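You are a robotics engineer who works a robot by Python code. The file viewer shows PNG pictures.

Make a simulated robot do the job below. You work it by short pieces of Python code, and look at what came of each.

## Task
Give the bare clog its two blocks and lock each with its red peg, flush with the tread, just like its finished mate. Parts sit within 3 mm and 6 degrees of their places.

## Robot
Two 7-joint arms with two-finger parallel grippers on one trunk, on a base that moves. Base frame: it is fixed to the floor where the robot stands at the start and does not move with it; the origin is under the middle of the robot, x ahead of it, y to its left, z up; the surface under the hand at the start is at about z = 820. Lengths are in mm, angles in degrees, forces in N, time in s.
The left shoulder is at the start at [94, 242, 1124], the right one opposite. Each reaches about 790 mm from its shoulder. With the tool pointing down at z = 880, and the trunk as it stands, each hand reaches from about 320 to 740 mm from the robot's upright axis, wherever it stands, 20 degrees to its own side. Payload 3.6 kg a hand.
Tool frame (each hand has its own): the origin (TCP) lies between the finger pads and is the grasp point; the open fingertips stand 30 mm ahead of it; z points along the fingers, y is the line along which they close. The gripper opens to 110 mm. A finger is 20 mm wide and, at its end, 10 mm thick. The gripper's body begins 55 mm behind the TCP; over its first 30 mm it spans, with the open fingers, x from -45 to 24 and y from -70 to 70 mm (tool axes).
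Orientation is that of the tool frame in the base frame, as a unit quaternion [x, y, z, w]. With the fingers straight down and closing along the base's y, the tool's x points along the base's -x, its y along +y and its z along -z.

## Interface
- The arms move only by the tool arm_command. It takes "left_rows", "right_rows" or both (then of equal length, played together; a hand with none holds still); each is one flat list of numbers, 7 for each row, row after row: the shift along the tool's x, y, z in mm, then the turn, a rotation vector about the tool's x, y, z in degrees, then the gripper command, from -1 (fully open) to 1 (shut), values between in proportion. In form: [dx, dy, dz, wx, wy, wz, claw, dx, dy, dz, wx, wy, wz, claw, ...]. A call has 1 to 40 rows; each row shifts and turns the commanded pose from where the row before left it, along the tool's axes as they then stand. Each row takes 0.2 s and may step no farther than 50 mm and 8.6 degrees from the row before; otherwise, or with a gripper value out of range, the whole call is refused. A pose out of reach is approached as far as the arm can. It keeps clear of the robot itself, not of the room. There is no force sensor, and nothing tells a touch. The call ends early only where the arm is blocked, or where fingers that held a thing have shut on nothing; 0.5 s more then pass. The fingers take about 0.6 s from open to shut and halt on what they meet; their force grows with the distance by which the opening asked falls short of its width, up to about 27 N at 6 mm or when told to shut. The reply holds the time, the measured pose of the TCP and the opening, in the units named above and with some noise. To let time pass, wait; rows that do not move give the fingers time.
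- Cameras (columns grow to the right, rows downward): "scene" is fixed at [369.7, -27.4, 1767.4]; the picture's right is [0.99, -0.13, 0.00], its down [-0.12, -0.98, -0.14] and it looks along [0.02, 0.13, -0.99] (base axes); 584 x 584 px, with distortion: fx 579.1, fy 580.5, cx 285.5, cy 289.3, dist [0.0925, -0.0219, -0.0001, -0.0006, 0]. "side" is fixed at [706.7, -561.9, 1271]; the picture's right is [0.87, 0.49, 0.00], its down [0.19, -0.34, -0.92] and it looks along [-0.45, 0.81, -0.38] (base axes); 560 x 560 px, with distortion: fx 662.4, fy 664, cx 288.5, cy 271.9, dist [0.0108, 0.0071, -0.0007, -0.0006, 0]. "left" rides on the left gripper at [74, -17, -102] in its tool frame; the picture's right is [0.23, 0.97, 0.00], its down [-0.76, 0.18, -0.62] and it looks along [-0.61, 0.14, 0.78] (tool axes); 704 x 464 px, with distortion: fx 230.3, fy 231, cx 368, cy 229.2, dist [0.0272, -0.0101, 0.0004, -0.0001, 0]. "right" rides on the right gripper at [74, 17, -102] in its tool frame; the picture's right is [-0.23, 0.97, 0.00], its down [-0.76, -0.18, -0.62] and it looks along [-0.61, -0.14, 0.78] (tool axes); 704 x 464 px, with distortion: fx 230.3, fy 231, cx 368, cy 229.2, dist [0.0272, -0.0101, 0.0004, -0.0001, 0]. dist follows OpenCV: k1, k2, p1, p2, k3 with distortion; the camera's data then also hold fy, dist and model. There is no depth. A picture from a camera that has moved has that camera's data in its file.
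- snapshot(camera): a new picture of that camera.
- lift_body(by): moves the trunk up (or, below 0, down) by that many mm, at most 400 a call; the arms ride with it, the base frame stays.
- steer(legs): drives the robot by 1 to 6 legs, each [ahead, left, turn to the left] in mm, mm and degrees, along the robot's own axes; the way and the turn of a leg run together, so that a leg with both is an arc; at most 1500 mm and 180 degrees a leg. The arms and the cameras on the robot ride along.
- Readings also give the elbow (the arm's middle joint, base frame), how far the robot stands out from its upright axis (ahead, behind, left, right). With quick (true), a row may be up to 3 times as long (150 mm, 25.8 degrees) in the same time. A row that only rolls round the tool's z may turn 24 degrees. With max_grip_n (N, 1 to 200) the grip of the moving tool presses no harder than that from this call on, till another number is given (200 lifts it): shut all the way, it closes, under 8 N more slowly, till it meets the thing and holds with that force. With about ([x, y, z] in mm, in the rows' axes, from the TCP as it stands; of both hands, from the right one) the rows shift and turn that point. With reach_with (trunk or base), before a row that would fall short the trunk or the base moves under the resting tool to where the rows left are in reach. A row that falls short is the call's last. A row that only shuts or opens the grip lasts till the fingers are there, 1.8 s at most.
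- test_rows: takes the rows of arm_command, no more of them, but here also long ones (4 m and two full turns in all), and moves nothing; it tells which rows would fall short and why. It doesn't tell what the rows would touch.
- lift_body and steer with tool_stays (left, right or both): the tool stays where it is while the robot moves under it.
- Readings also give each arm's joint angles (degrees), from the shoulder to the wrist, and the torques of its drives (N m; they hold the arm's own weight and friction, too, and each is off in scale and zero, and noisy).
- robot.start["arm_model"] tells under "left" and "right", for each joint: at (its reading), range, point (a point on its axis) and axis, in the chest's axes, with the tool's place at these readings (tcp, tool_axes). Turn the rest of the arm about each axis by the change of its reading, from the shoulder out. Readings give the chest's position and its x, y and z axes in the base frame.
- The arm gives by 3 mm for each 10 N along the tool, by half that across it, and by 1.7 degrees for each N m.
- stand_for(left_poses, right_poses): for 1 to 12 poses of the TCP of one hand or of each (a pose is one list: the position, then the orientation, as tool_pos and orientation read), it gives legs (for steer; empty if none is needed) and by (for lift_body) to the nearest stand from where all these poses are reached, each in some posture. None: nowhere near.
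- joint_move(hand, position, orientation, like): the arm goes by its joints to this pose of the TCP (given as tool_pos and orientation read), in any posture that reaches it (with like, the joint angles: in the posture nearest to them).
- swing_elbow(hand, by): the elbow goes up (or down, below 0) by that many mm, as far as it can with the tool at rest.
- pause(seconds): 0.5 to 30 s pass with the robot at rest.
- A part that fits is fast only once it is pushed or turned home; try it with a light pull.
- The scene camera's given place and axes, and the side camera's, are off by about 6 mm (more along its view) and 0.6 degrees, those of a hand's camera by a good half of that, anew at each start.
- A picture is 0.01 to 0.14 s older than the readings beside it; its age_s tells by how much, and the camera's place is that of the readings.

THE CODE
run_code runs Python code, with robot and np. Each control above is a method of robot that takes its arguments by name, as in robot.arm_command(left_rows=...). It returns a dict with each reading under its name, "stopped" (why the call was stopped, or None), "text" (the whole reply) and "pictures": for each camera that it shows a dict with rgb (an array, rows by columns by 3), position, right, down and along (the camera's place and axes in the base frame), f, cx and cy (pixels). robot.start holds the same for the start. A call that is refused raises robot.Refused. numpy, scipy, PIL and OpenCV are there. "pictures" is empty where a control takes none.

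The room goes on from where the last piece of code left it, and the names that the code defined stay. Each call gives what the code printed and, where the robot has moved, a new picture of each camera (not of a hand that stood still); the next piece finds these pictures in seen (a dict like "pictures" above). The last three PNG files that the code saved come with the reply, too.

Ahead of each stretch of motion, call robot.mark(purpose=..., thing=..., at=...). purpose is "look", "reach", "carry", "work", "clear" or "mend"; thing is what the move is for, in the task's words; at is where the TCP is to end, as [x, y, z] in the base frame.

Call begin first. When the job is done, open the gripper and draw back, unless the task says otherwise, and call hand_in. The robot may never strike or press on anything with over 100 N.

Request:
begin()

```text
The code runs in /workdir/runs/start0.
t: 0.0
left_tool_pos: [453.1, 243.4, 1141.6]
left_orientation: [-0.001, 1.0, 0.0, 0.0]
left_finger_gap: 110.0
left_joint angles: [140.4, 49.1, -101.1, 104.1, 163.9, -127.0, 100.7]
left_joint torques: [8.64, -3.39, 5.91, -3.37, -0.03, 0.05, 0.05]
left_elbow: [273.2, 459.8, 1261.6]
right_tool_pos: [384.9, -146.1, 1177.2]
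right_orientation: [-0.001, 1.0, 0.0, -0.001]
right_finger_gap: 110.1
right_joint angles: [143.8, 37.9, -92.2, 110.0, -94.3, 124.9, -148.7]
right_joint torques: [13.88, -1.41, 4.54, -2.12, 0.06, 0.0, -0.02]
right_elbow: [289.0, -410.3, 1300.5]
trunk travel left (down, up): [-241.0, 522.0]
robot x, y, heading: [0.4, 0.7, 0.0]
stands out: [508.0, 270.0, 529.0, 472.0]
chest position: [74.6, 0.9, 1128.3]
chest axes: [[0.9785, 0.0, -0.2064], [0.0, 1.0, 0.0], [0.2064, 0.0, 0.9785]]
at 0 s; pictures: scene, right, left, side
```

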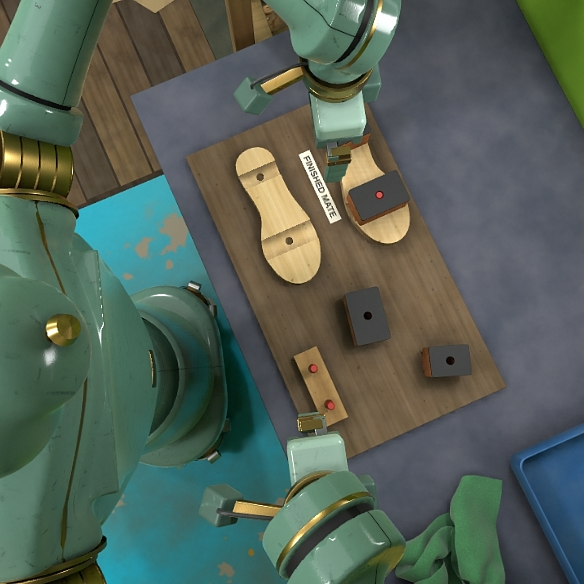

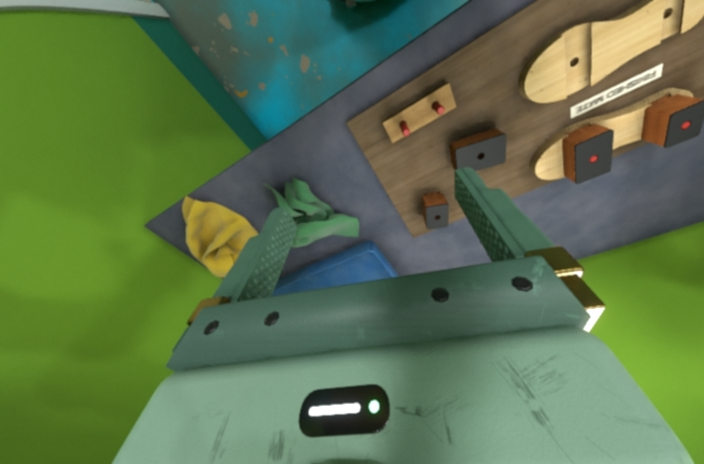

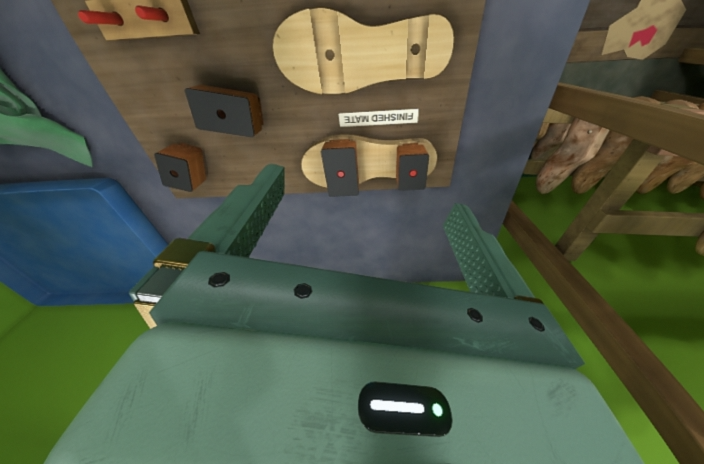

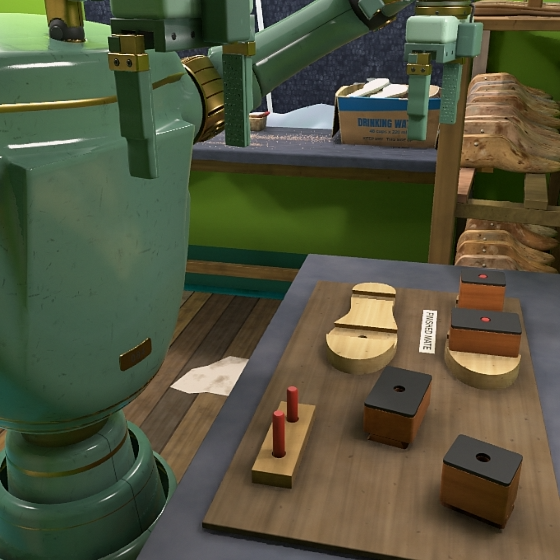

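```python
import cv2
from PIL import Image
S=robot.start
print(S.keys())
P=S['pictures']
for k,v in P.items():
    print(k,{a:(b if a!='rgb' else b.shape) for a,b in v.items()})
def crop(pic,box,s,name):
    im=Image.fromarray(pic['rgb'] if isinstance(pic,dict) else pic).crop(box)
    im=im.resize((int(im.width*s),int(im.height*s)),Image.BICUBIC); im.save(name)
crop(P['scene'],(215,120,495,440),4,'a.png')
crop(P['side'],(230,250,560,560),4,'b.png')
crop(P['left'],(60,0,480,220),3,'c.png')
print(S['arm_model'])
```

```text
dict_keys(['stopped', 'text', 't', 'left_tool_pos', 'left_orientation', 'left_finger_gap', 'left_joint angles', 'left_joint torques', 'left_elbow', 'right_tool_pos', 'right_orientation', 'right_finger_gap', 'right_joint angles', 'right_joint torques', 'right_elbow', 'trunk travel left (down, up)', 'robot x, y, heading', 'stands out', 'chest position', 'chest axes', 'pictures', 'arm_model'])
scene {'position': array([ 369.7,  -27.4, 1767.4]), 'right': array([ 0.9921, -0.1256,  0.    ]), 'down': array([-0.1245, -0.983 , -0.1352]), 'along': array([ 0.017 ,  0.1342, -0.9908]), 'f': 579.1, 'cx': 285.5, 'cy': 289.3, 'fy': 580.5, 'dist': array([ 0.0925, -0.0219, -0.0001, -0.0006,  0.    ]), 'model': 'radial', 'age_s': 0.044, 'rgb': (584, 584, 3)}
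right {'position': array([ 311. , -128.2, 1280.6]), 'right': array([0.2268, 0.974 , 0.0011]), 'down': array([ 0.7615, -0.178 ,  0.6232]), 'along': array([ 0.6072, -0.1404, -0.782 ]), 'f': 230.3, 'cx': 368.0, 'cy': 229.2, 'fy': 231.0, 'dist': array([ 0.0272, -0.0101,  0.0004, -0.0001,  0.    ]), 'model': 'radial', 'age_s': 0.048, 'rgb': (464, 704, 3)}
left {'position': array([ 379.9,  227.1, 1244.1]), 'right': array([-0.2276,  0.9738, -0.001 ]), 'down': array([0.7615, 0.1785, 0.6231]), 'along': array([ 0.6069,  0.141 , -0.7821]), 'f': 230.3, 'cx': 368.0, 'cy': 229.2, 'fy': 231.0, 'dist': array([ 0.0272, -0.0101,  0.0004, -0.0001,  0.    ]), 'model': 'radial', 'age_s': 0.049, 'rgb': (464, 704, 3)}
side {'position': array([ 706.7, -561.9, 1271. ]), 'right': array([0.8742, 0.4856, 0.    ]), 'down': array([ 0.1863, -0.3354, -0.9235]), 'along': array([-0.4485,  0.8073, -0.3836]), 'f': 662.4, 'cx': 288.5, 'cy': 271.9, 'fy': 664.0, 'dist': array([ 0.0108,  0.0071, -0.0007, -0.0006,  0.    ]), 'model': 'radial', 'age_s': 0.049, 'rgb': (560, 560, 3)}
{'left': {'at': [140.4, 49.14, -101.15, 104.14, 163.86, -127.04, 100.68], 'range': [[-66.0, 170.0], [-23.0, 147.0], [-147.0, 147.0], [2.0, 144.0], [-164.0, 164.0], [-164.0, 164.0], [-172.0, 172.0]], 'point': [[19.3, 173.6, 0.2], [19.3, 241.7, 0.2], [58.3, 312.5, 47.4], [167.5, 458.9, 170.6], [229.8, 401.3, 216.8], [328.0, 243.2, 278.0], [339.3, 243.2, 224.1]], 'axis': [[0.0, -1.0, 0.0], [-0.7709, 0.0, 0.6369], [-0.4167, -0.7563, -0.5044], [0.6632, 0.1265, -0.7376], [-0.501, 0.8072, -0.312], [-0.9361, 0.1598, 0.3134], [-0.2067, 0.0002, 0.9784]], 'slides': [False, False, False, False, False, False, False], 'tcp': [367.2, 243.2, 92.1], 'tool_axes': [[-0.9784, -0.001, -0.2067], [-0.0009, 1.0, -0.0004], [0.2067, -0.0002, -0.9784]]}, 'right':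 {'at': [143.82, 37.94, -92.18, 109.97, -94.27, 124.94, -148.73], 'range': [[-66.0, 170.0], [-23.0, 147.0], [-147.0, 147.0], [2.0, 144.0], [-164.0, 164.0], [-164.0, 164.0], [-172.0, 172.0]], 'point': [[19.3, -173.7, 0.2], [19.3, -241.8, 0.2], [62.9, -299.3, 59.8], [175.9, -410.6, 212.6], [212.0, -332.0, 255.8], [253.3, -145.8, 300.4], [264.6, -145.8, 246.6]], 'axis': [[0.0, -1.0, 0.0], [0.8075, 0.0, -0.5899], [0.4652, -0.6149, 0.6368], [-0.7931, 0.03, 0.6084], [0.2106, 0.9507, 0.2277], [-0.3371, 0.7401, -0.5819], [0.2059, 0.0002, -0.9786]], 'slides': [False, False, False, False, False, False, False], 'tcp': [292.4, -145.8, 114.5], 'tool_axes': [[-0.9786, -0.0001, -0.2059], [-0.0002, 1.0, 0.0002], [0.2059, 0.0002, -0.9786]]}}
at 0 s; pictures: a.png, b.png, c.png
```

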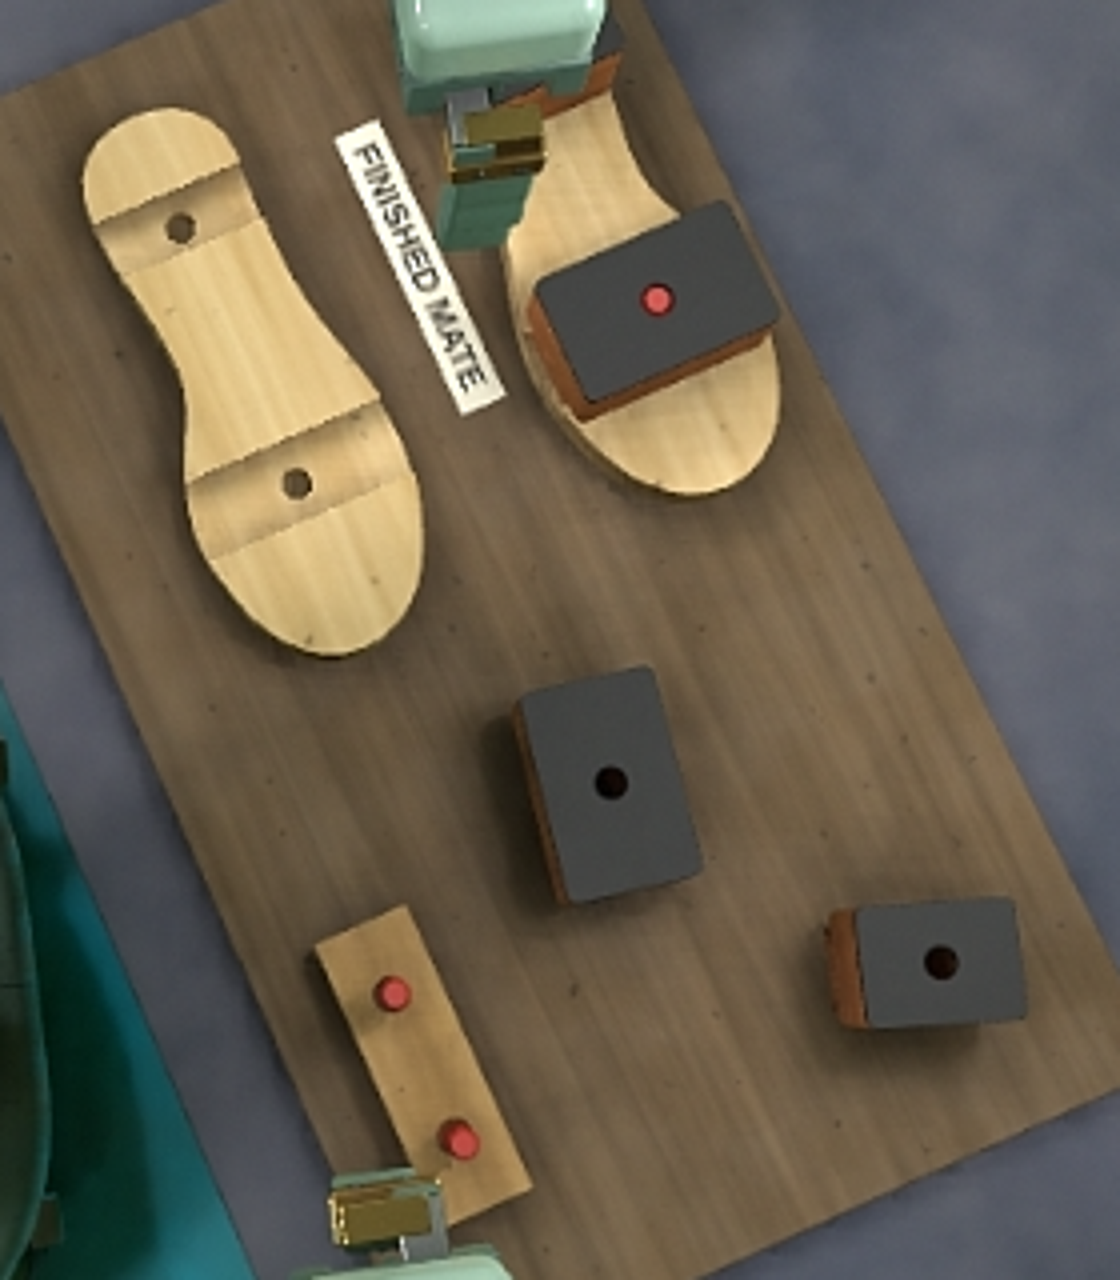

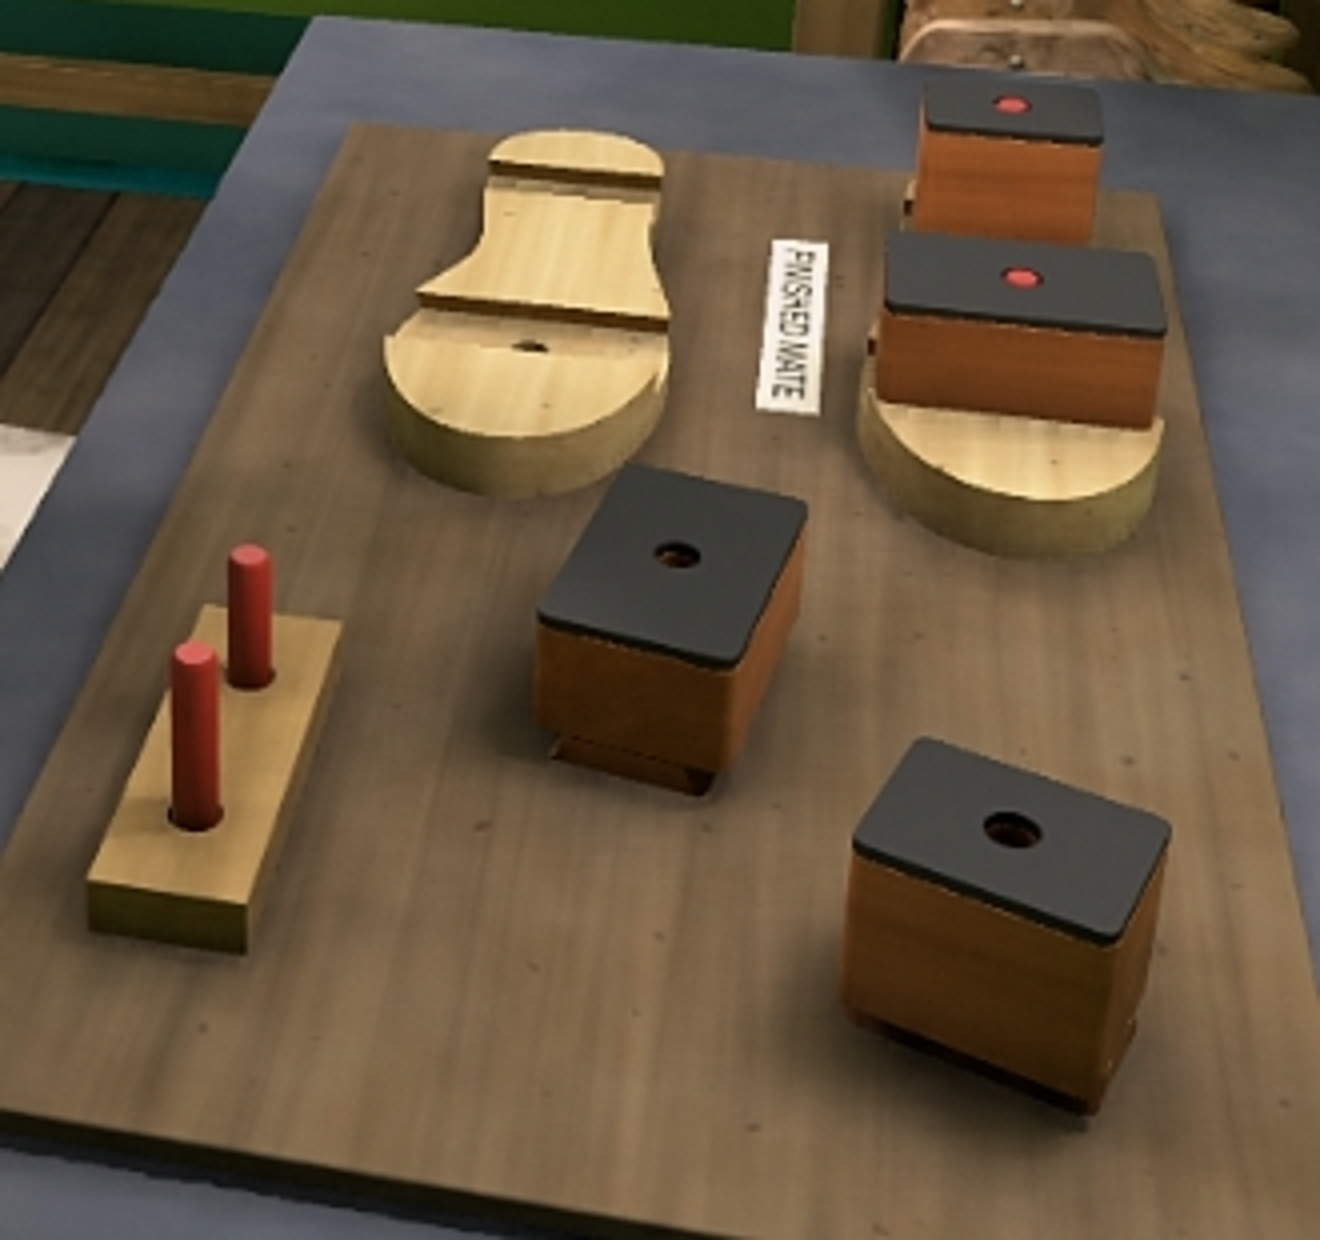

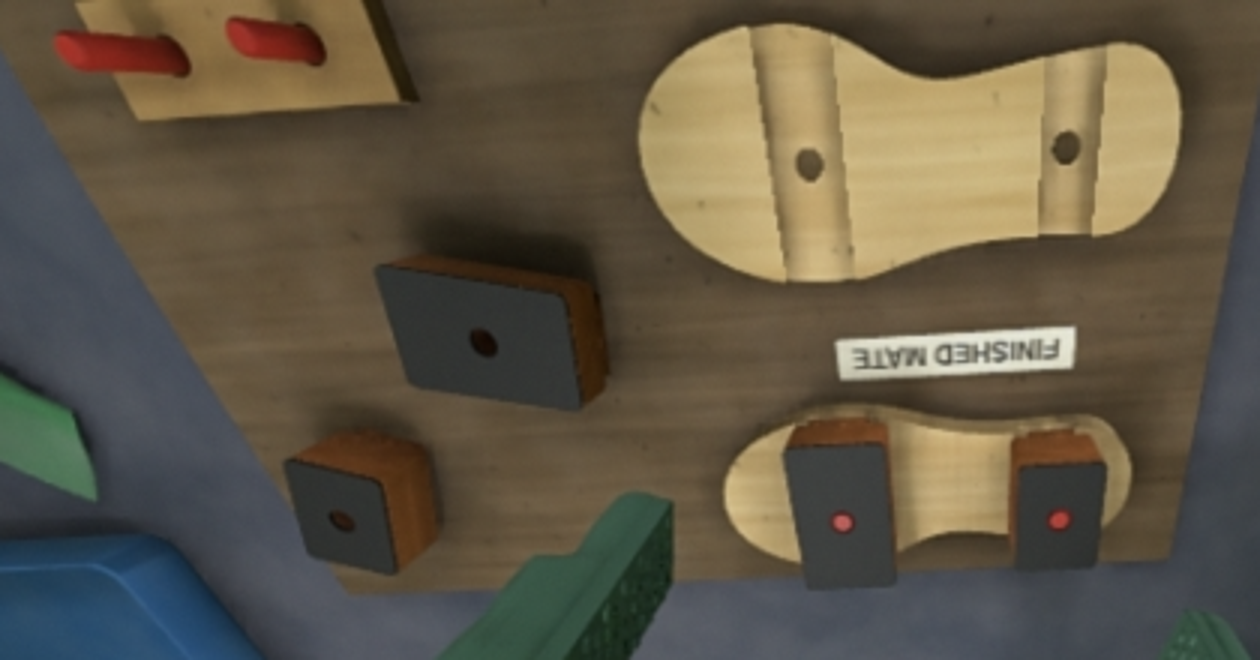

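```python
def avg(cam,n=8):
    ims=[];p=None
    for i in range(n):
        r=robot.snapshot(camera=cam); p=r['pictures'][cam]; ims.append(p['rgb'].astype(float))
    q=dict(p); q['rgb']=np.clip(np.mean(ims,0),0,255).astype(np.uint8); q['fl']=np.mean(ims,0)
    return q,r
A={}
for c in ['scene','side','left','right']:
    A[c],r=avg(c)
    print(c,A[c]['position'],A[c]['along'])
print(r['text'])
def crop(pic,box,s,name,gamma=1.0,grid=0,pts=None):
    a=pic['rgb'] if isinstance(pic,dict) else pic
    a=a[box[1]:box[3],box[0]:box[2]]
    a=(255*(a/255.)**gamma).astype(np.uint8)
    a=cv2.resize(a,None,fx=s,fy=s,interpolation=cv2.INTER_CUBIC).copy()
    if grid:
        for u in range((box[0]//grid+1)*grid,box[2],grid):
            x=int((u-box[0]+.5)*s); cv2.line(a,(x,0),(x,8),(0,255,255),1); cv2.putText(a,str(u),(x-12,20),0,0.4,(0,255,255),1)
        for v in range((box[1]//grid+1)*grid,box[3],grid):
            y=int((v-box[1]+.5)*s); cv2.line(a,(0,y),(8,y),(0,255,255),1); cv2.putText(a,str(v),(10,y+4),0,0.4,(0,255,255),1)
    if pts is not None:
        for p in pts:
            cv2.circle(a,(int(round((p[0]-box[0]+.5)*s-.5)),int(round((p[1]-box[1]+.5)*s-.5))),1,(0,255,0),-1)
    Image.fromarray(a).save(name)
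crop(A['side'],(350,355,540,545),7,'a.png',0.6)
crop(A['side'],(315,260,535,395),6,'b.png',0.8)
crop(A['right'],(370,0,704,240),4,'c.png',0.8)
```

```text
scene [ 369.7  -27.4 1767.4] [ 0.017   0.1342 -0.9908]
side [ 706.7 -561.9 1271. ] [-0.4485  0.8073 -0.3836]
left [ 379.9  227.1 1244.1] [ 0.6069  0.141  -0.7821]
right [ 311.  -128.2 1280.6] [ 0.6072 -0.1404 -0.782 ]
taken
at 0 s; pictures: a.png, b.png, c.png
```

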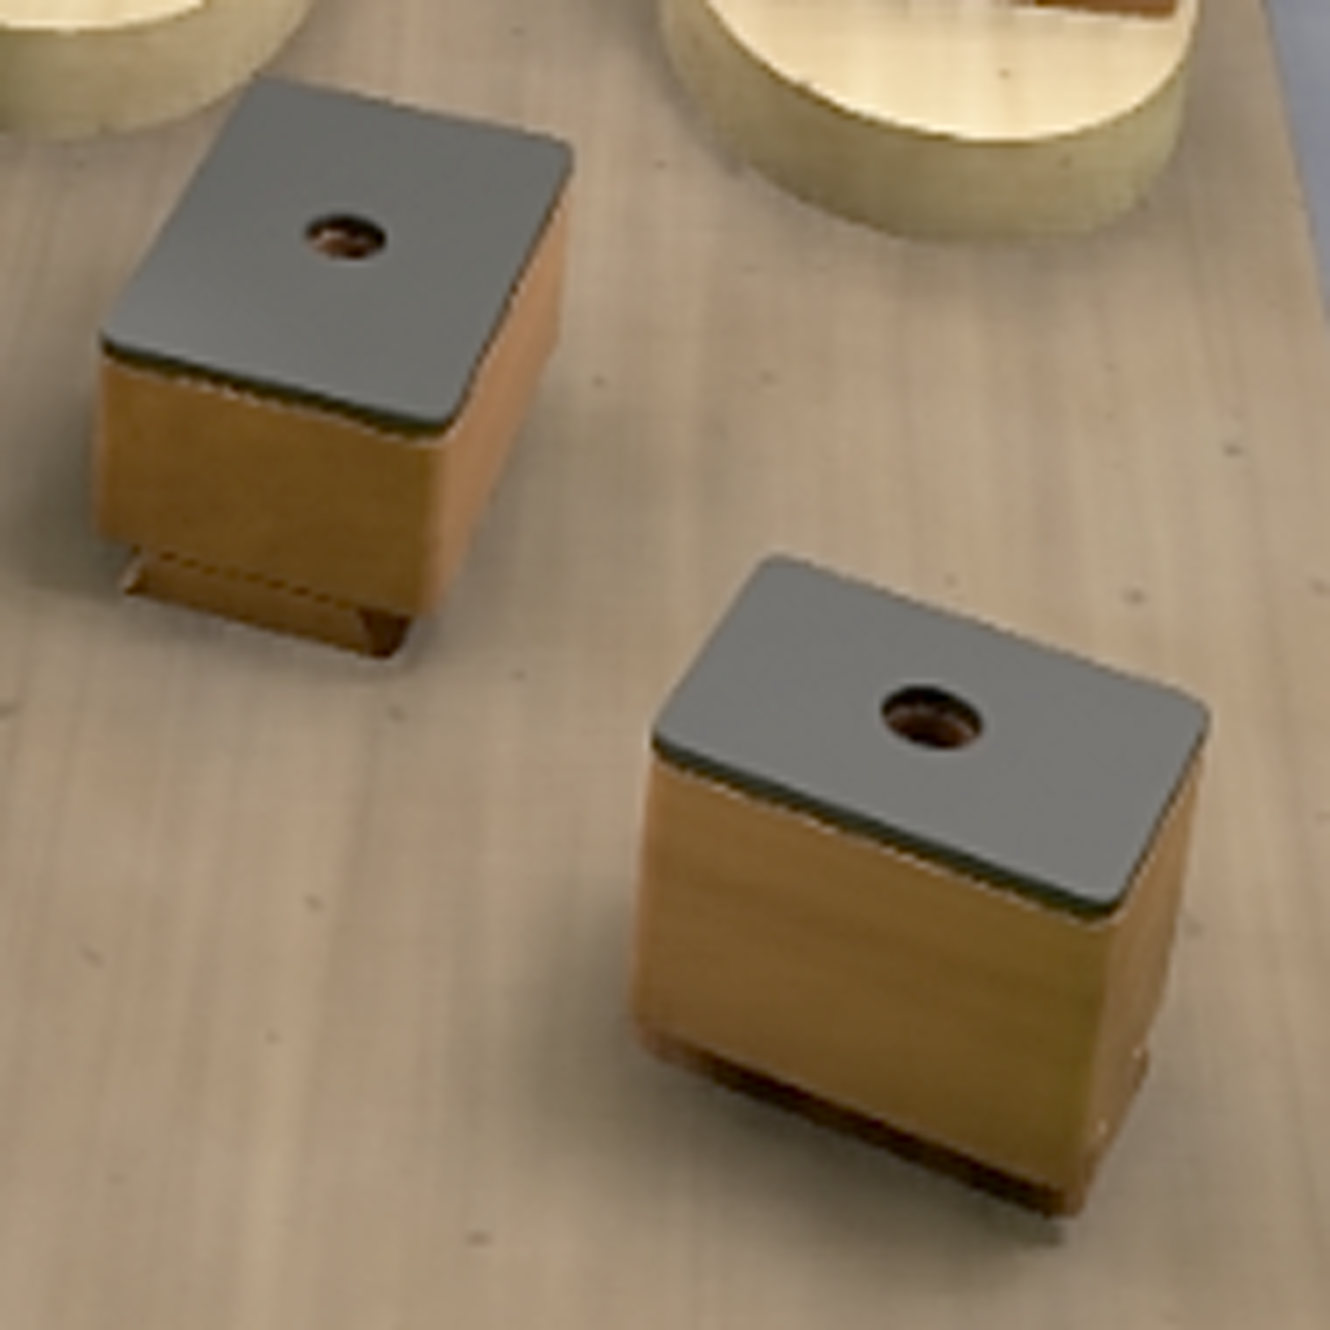

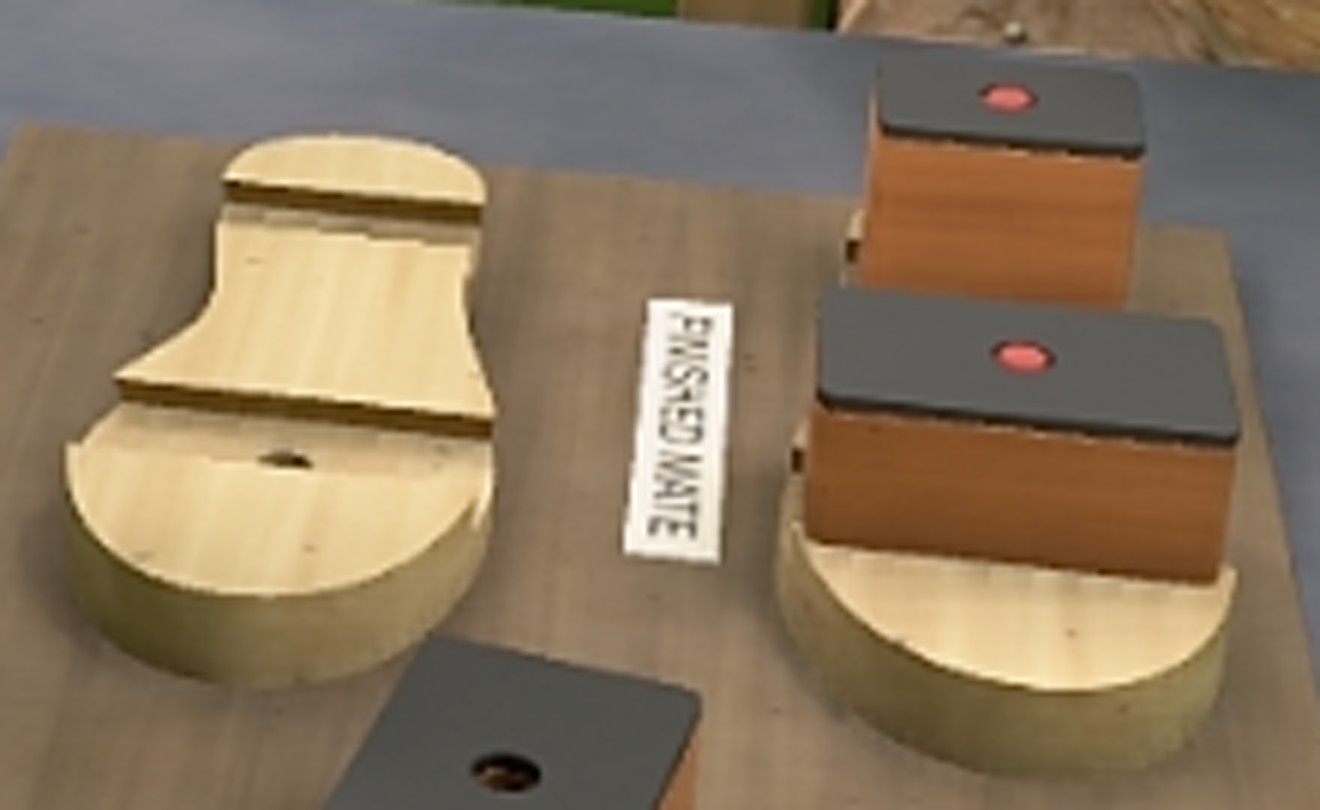

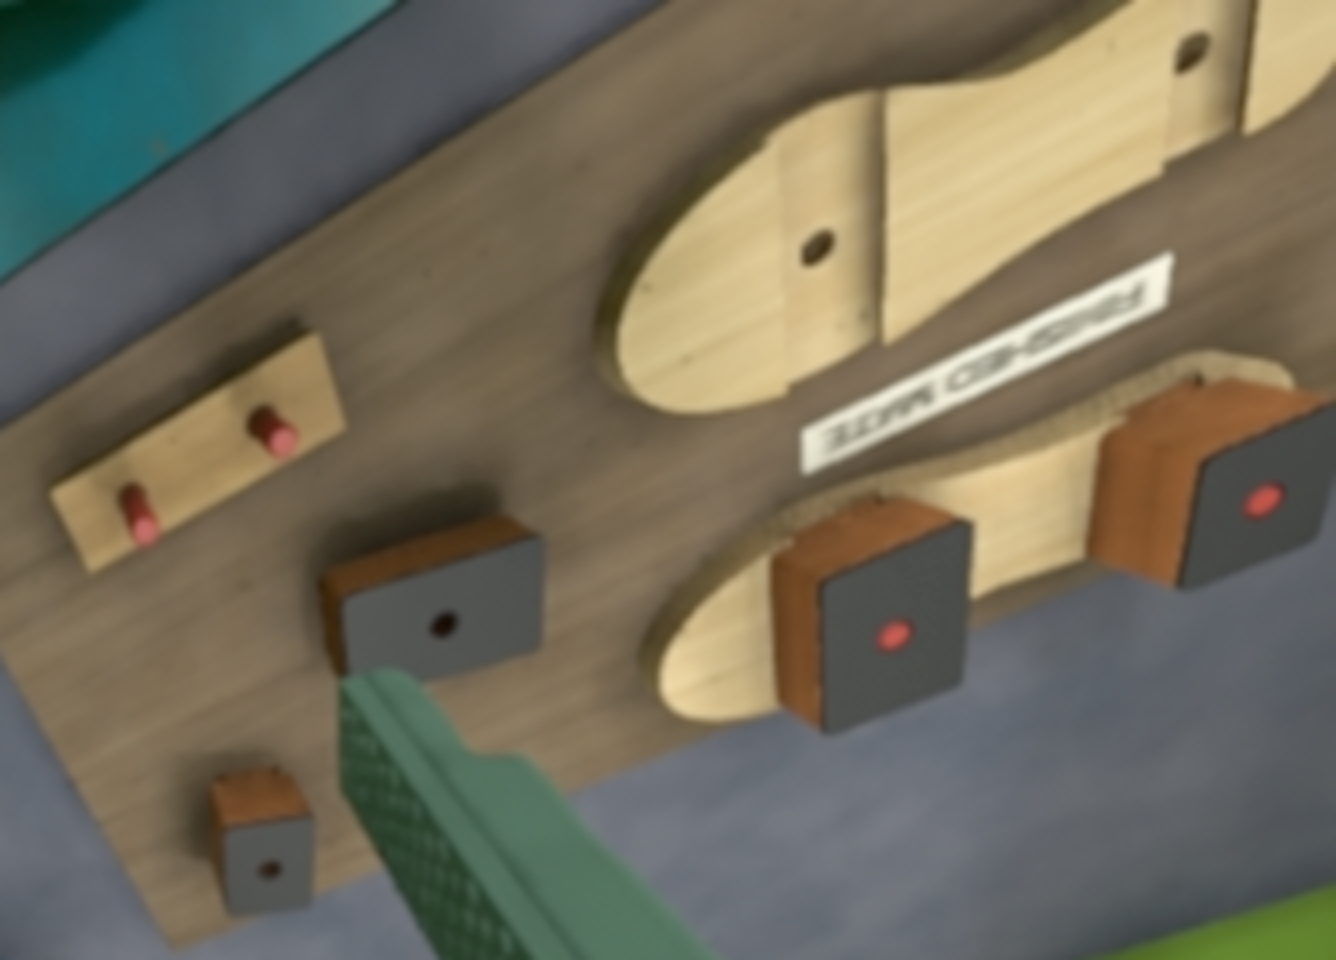

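```python
crop(A['scene'],(225,135,355,295),8,'a.png',1.0,10)
crop(A['scene'],(280,275,480,435),6,'b.png',0.8,10)
crop(A['left'],(265,0,465,205),6,'c.png',1.0,10)
```

```text
at 0 s; pictures: a.png, b.png, c.png
```

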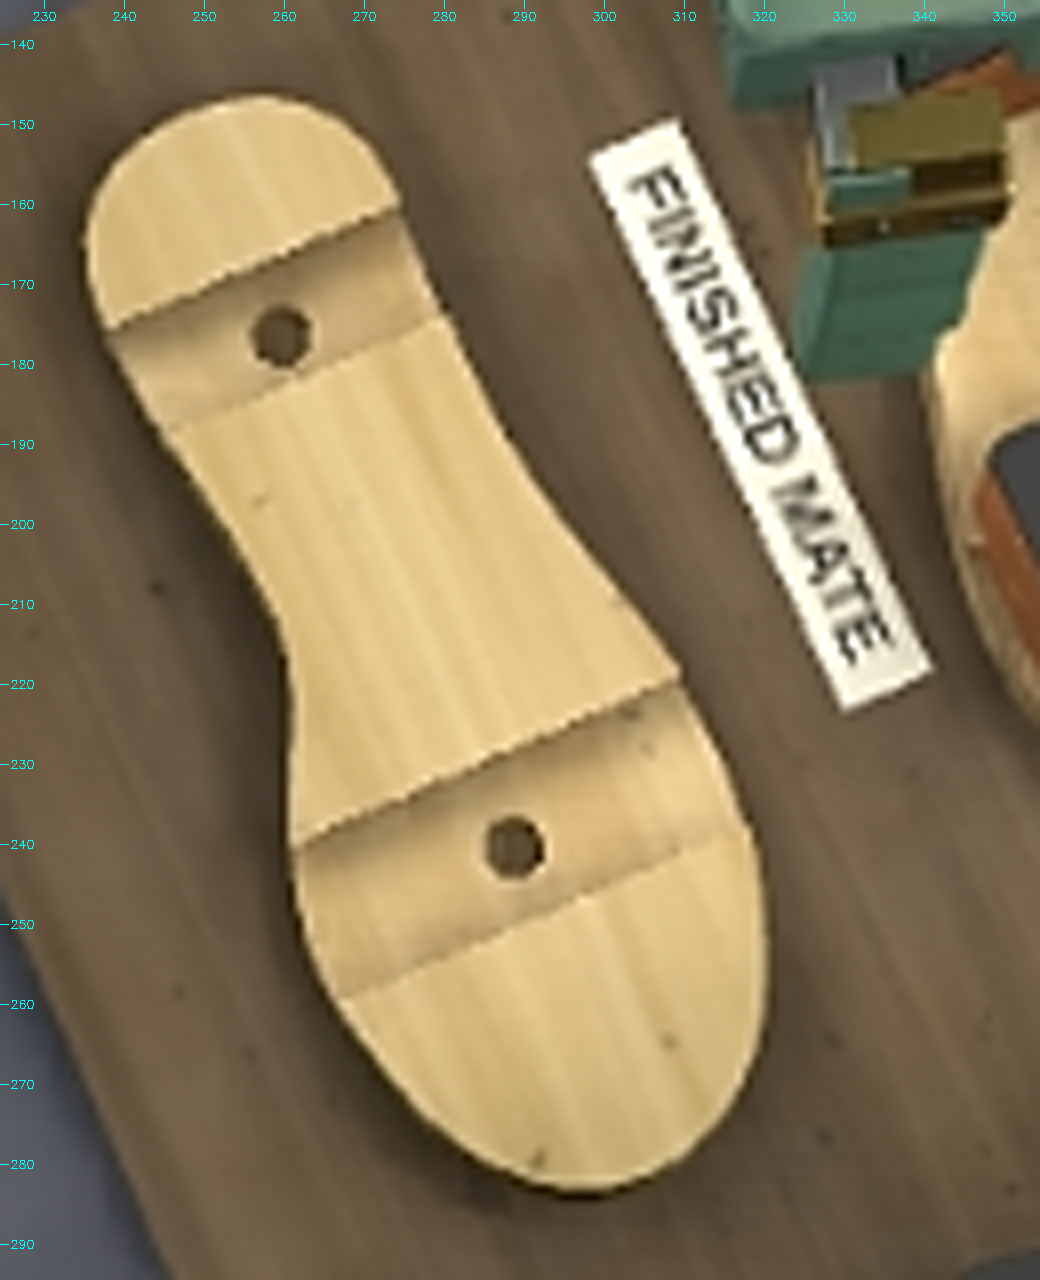

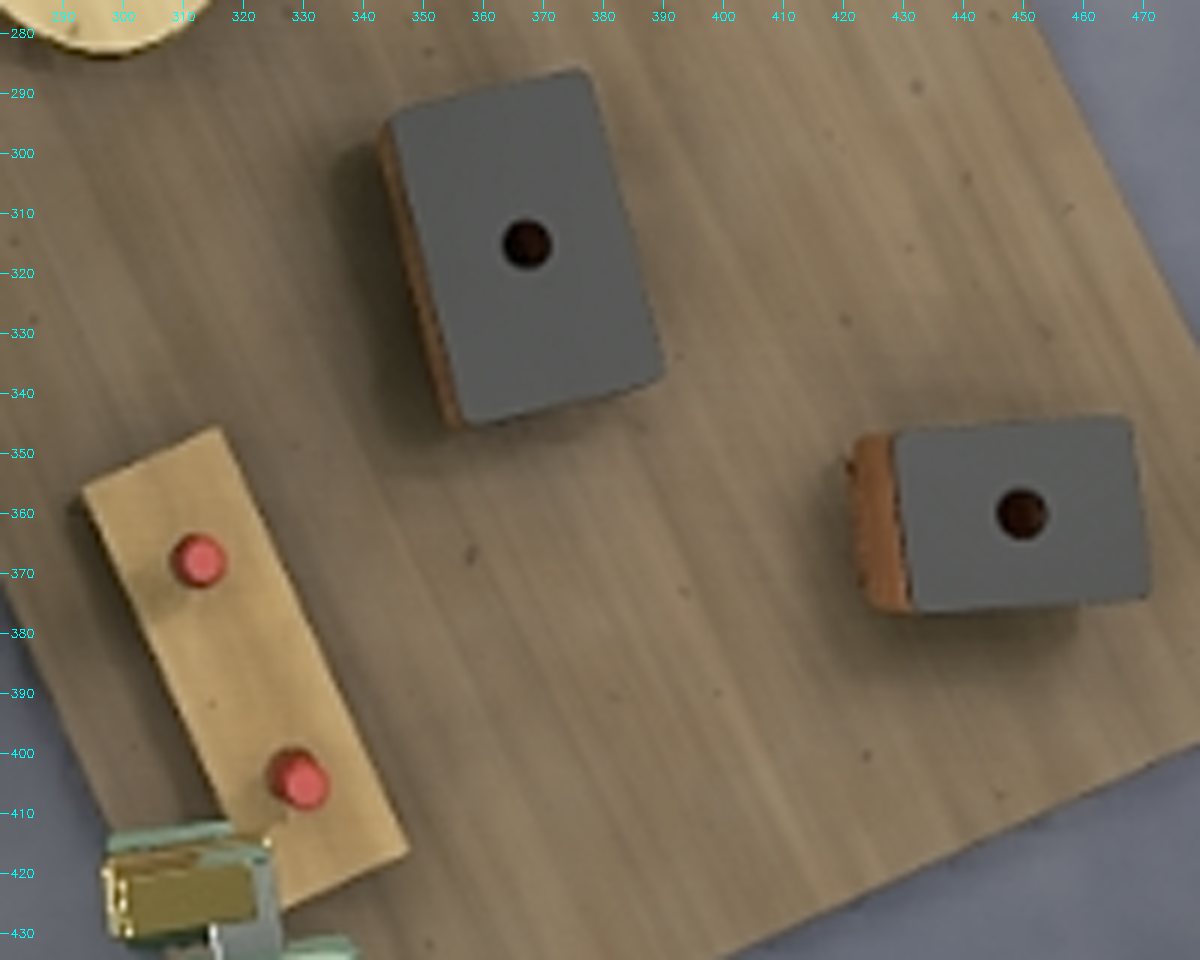

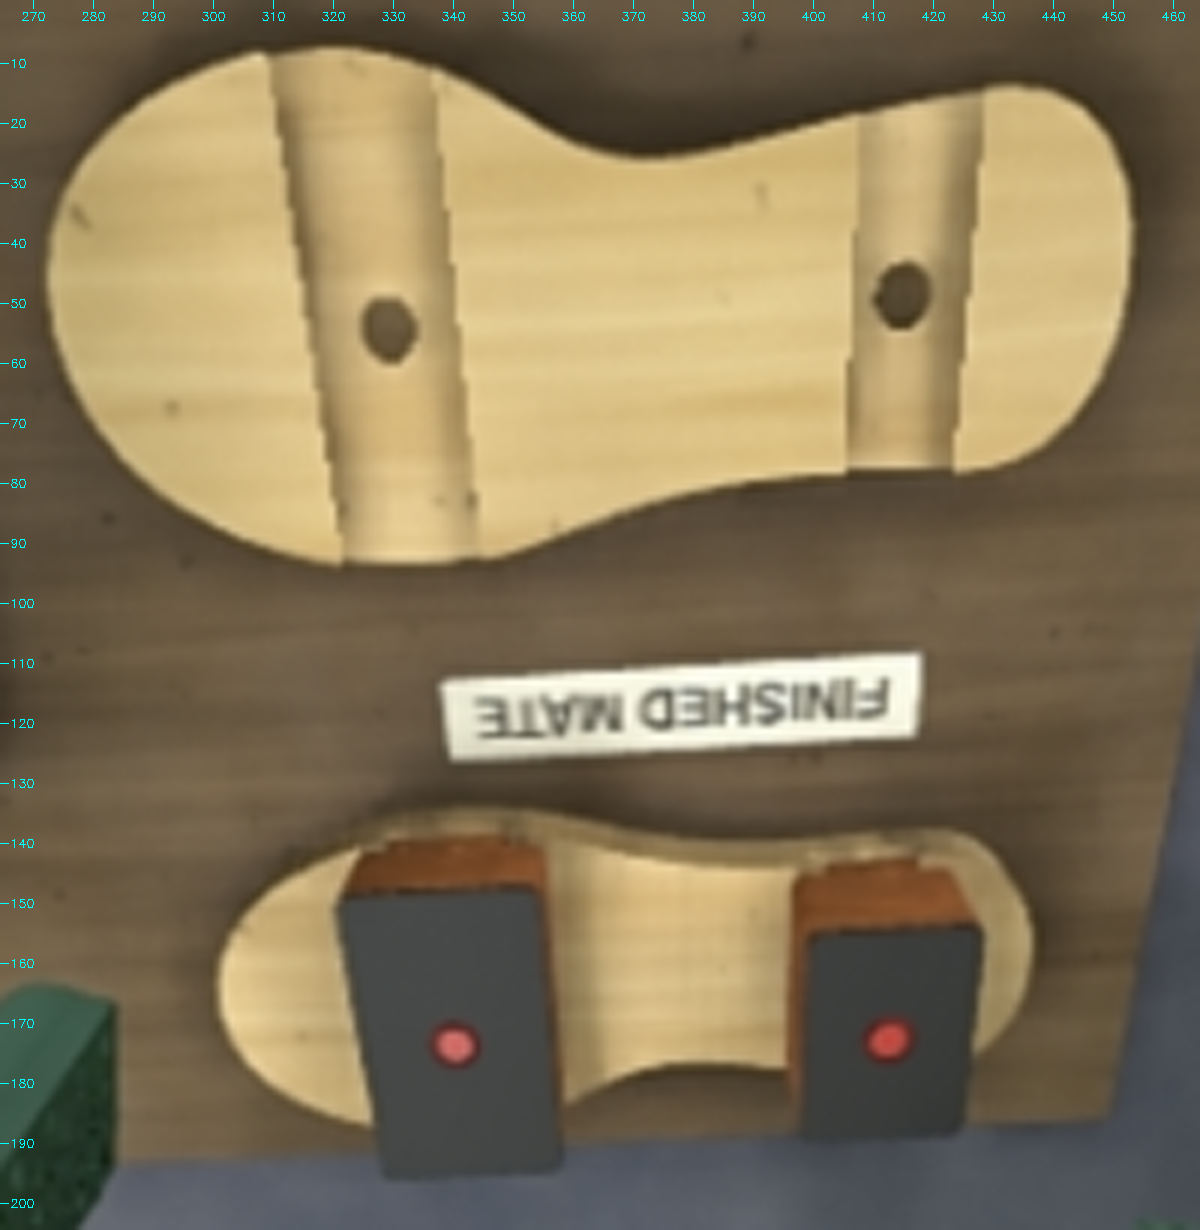

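```python
crop(A['left'],(70,0,280,205),6,'a.png',0.8,10)
crop(A['side'],(240,375,330,495),9,'b.png',0.8,10)
crop(A['scene'],(335,120,425,250),8,'c.png',0.8,10)
```

```text
at 0 s; pictures: a.png, b.png, c.png
```

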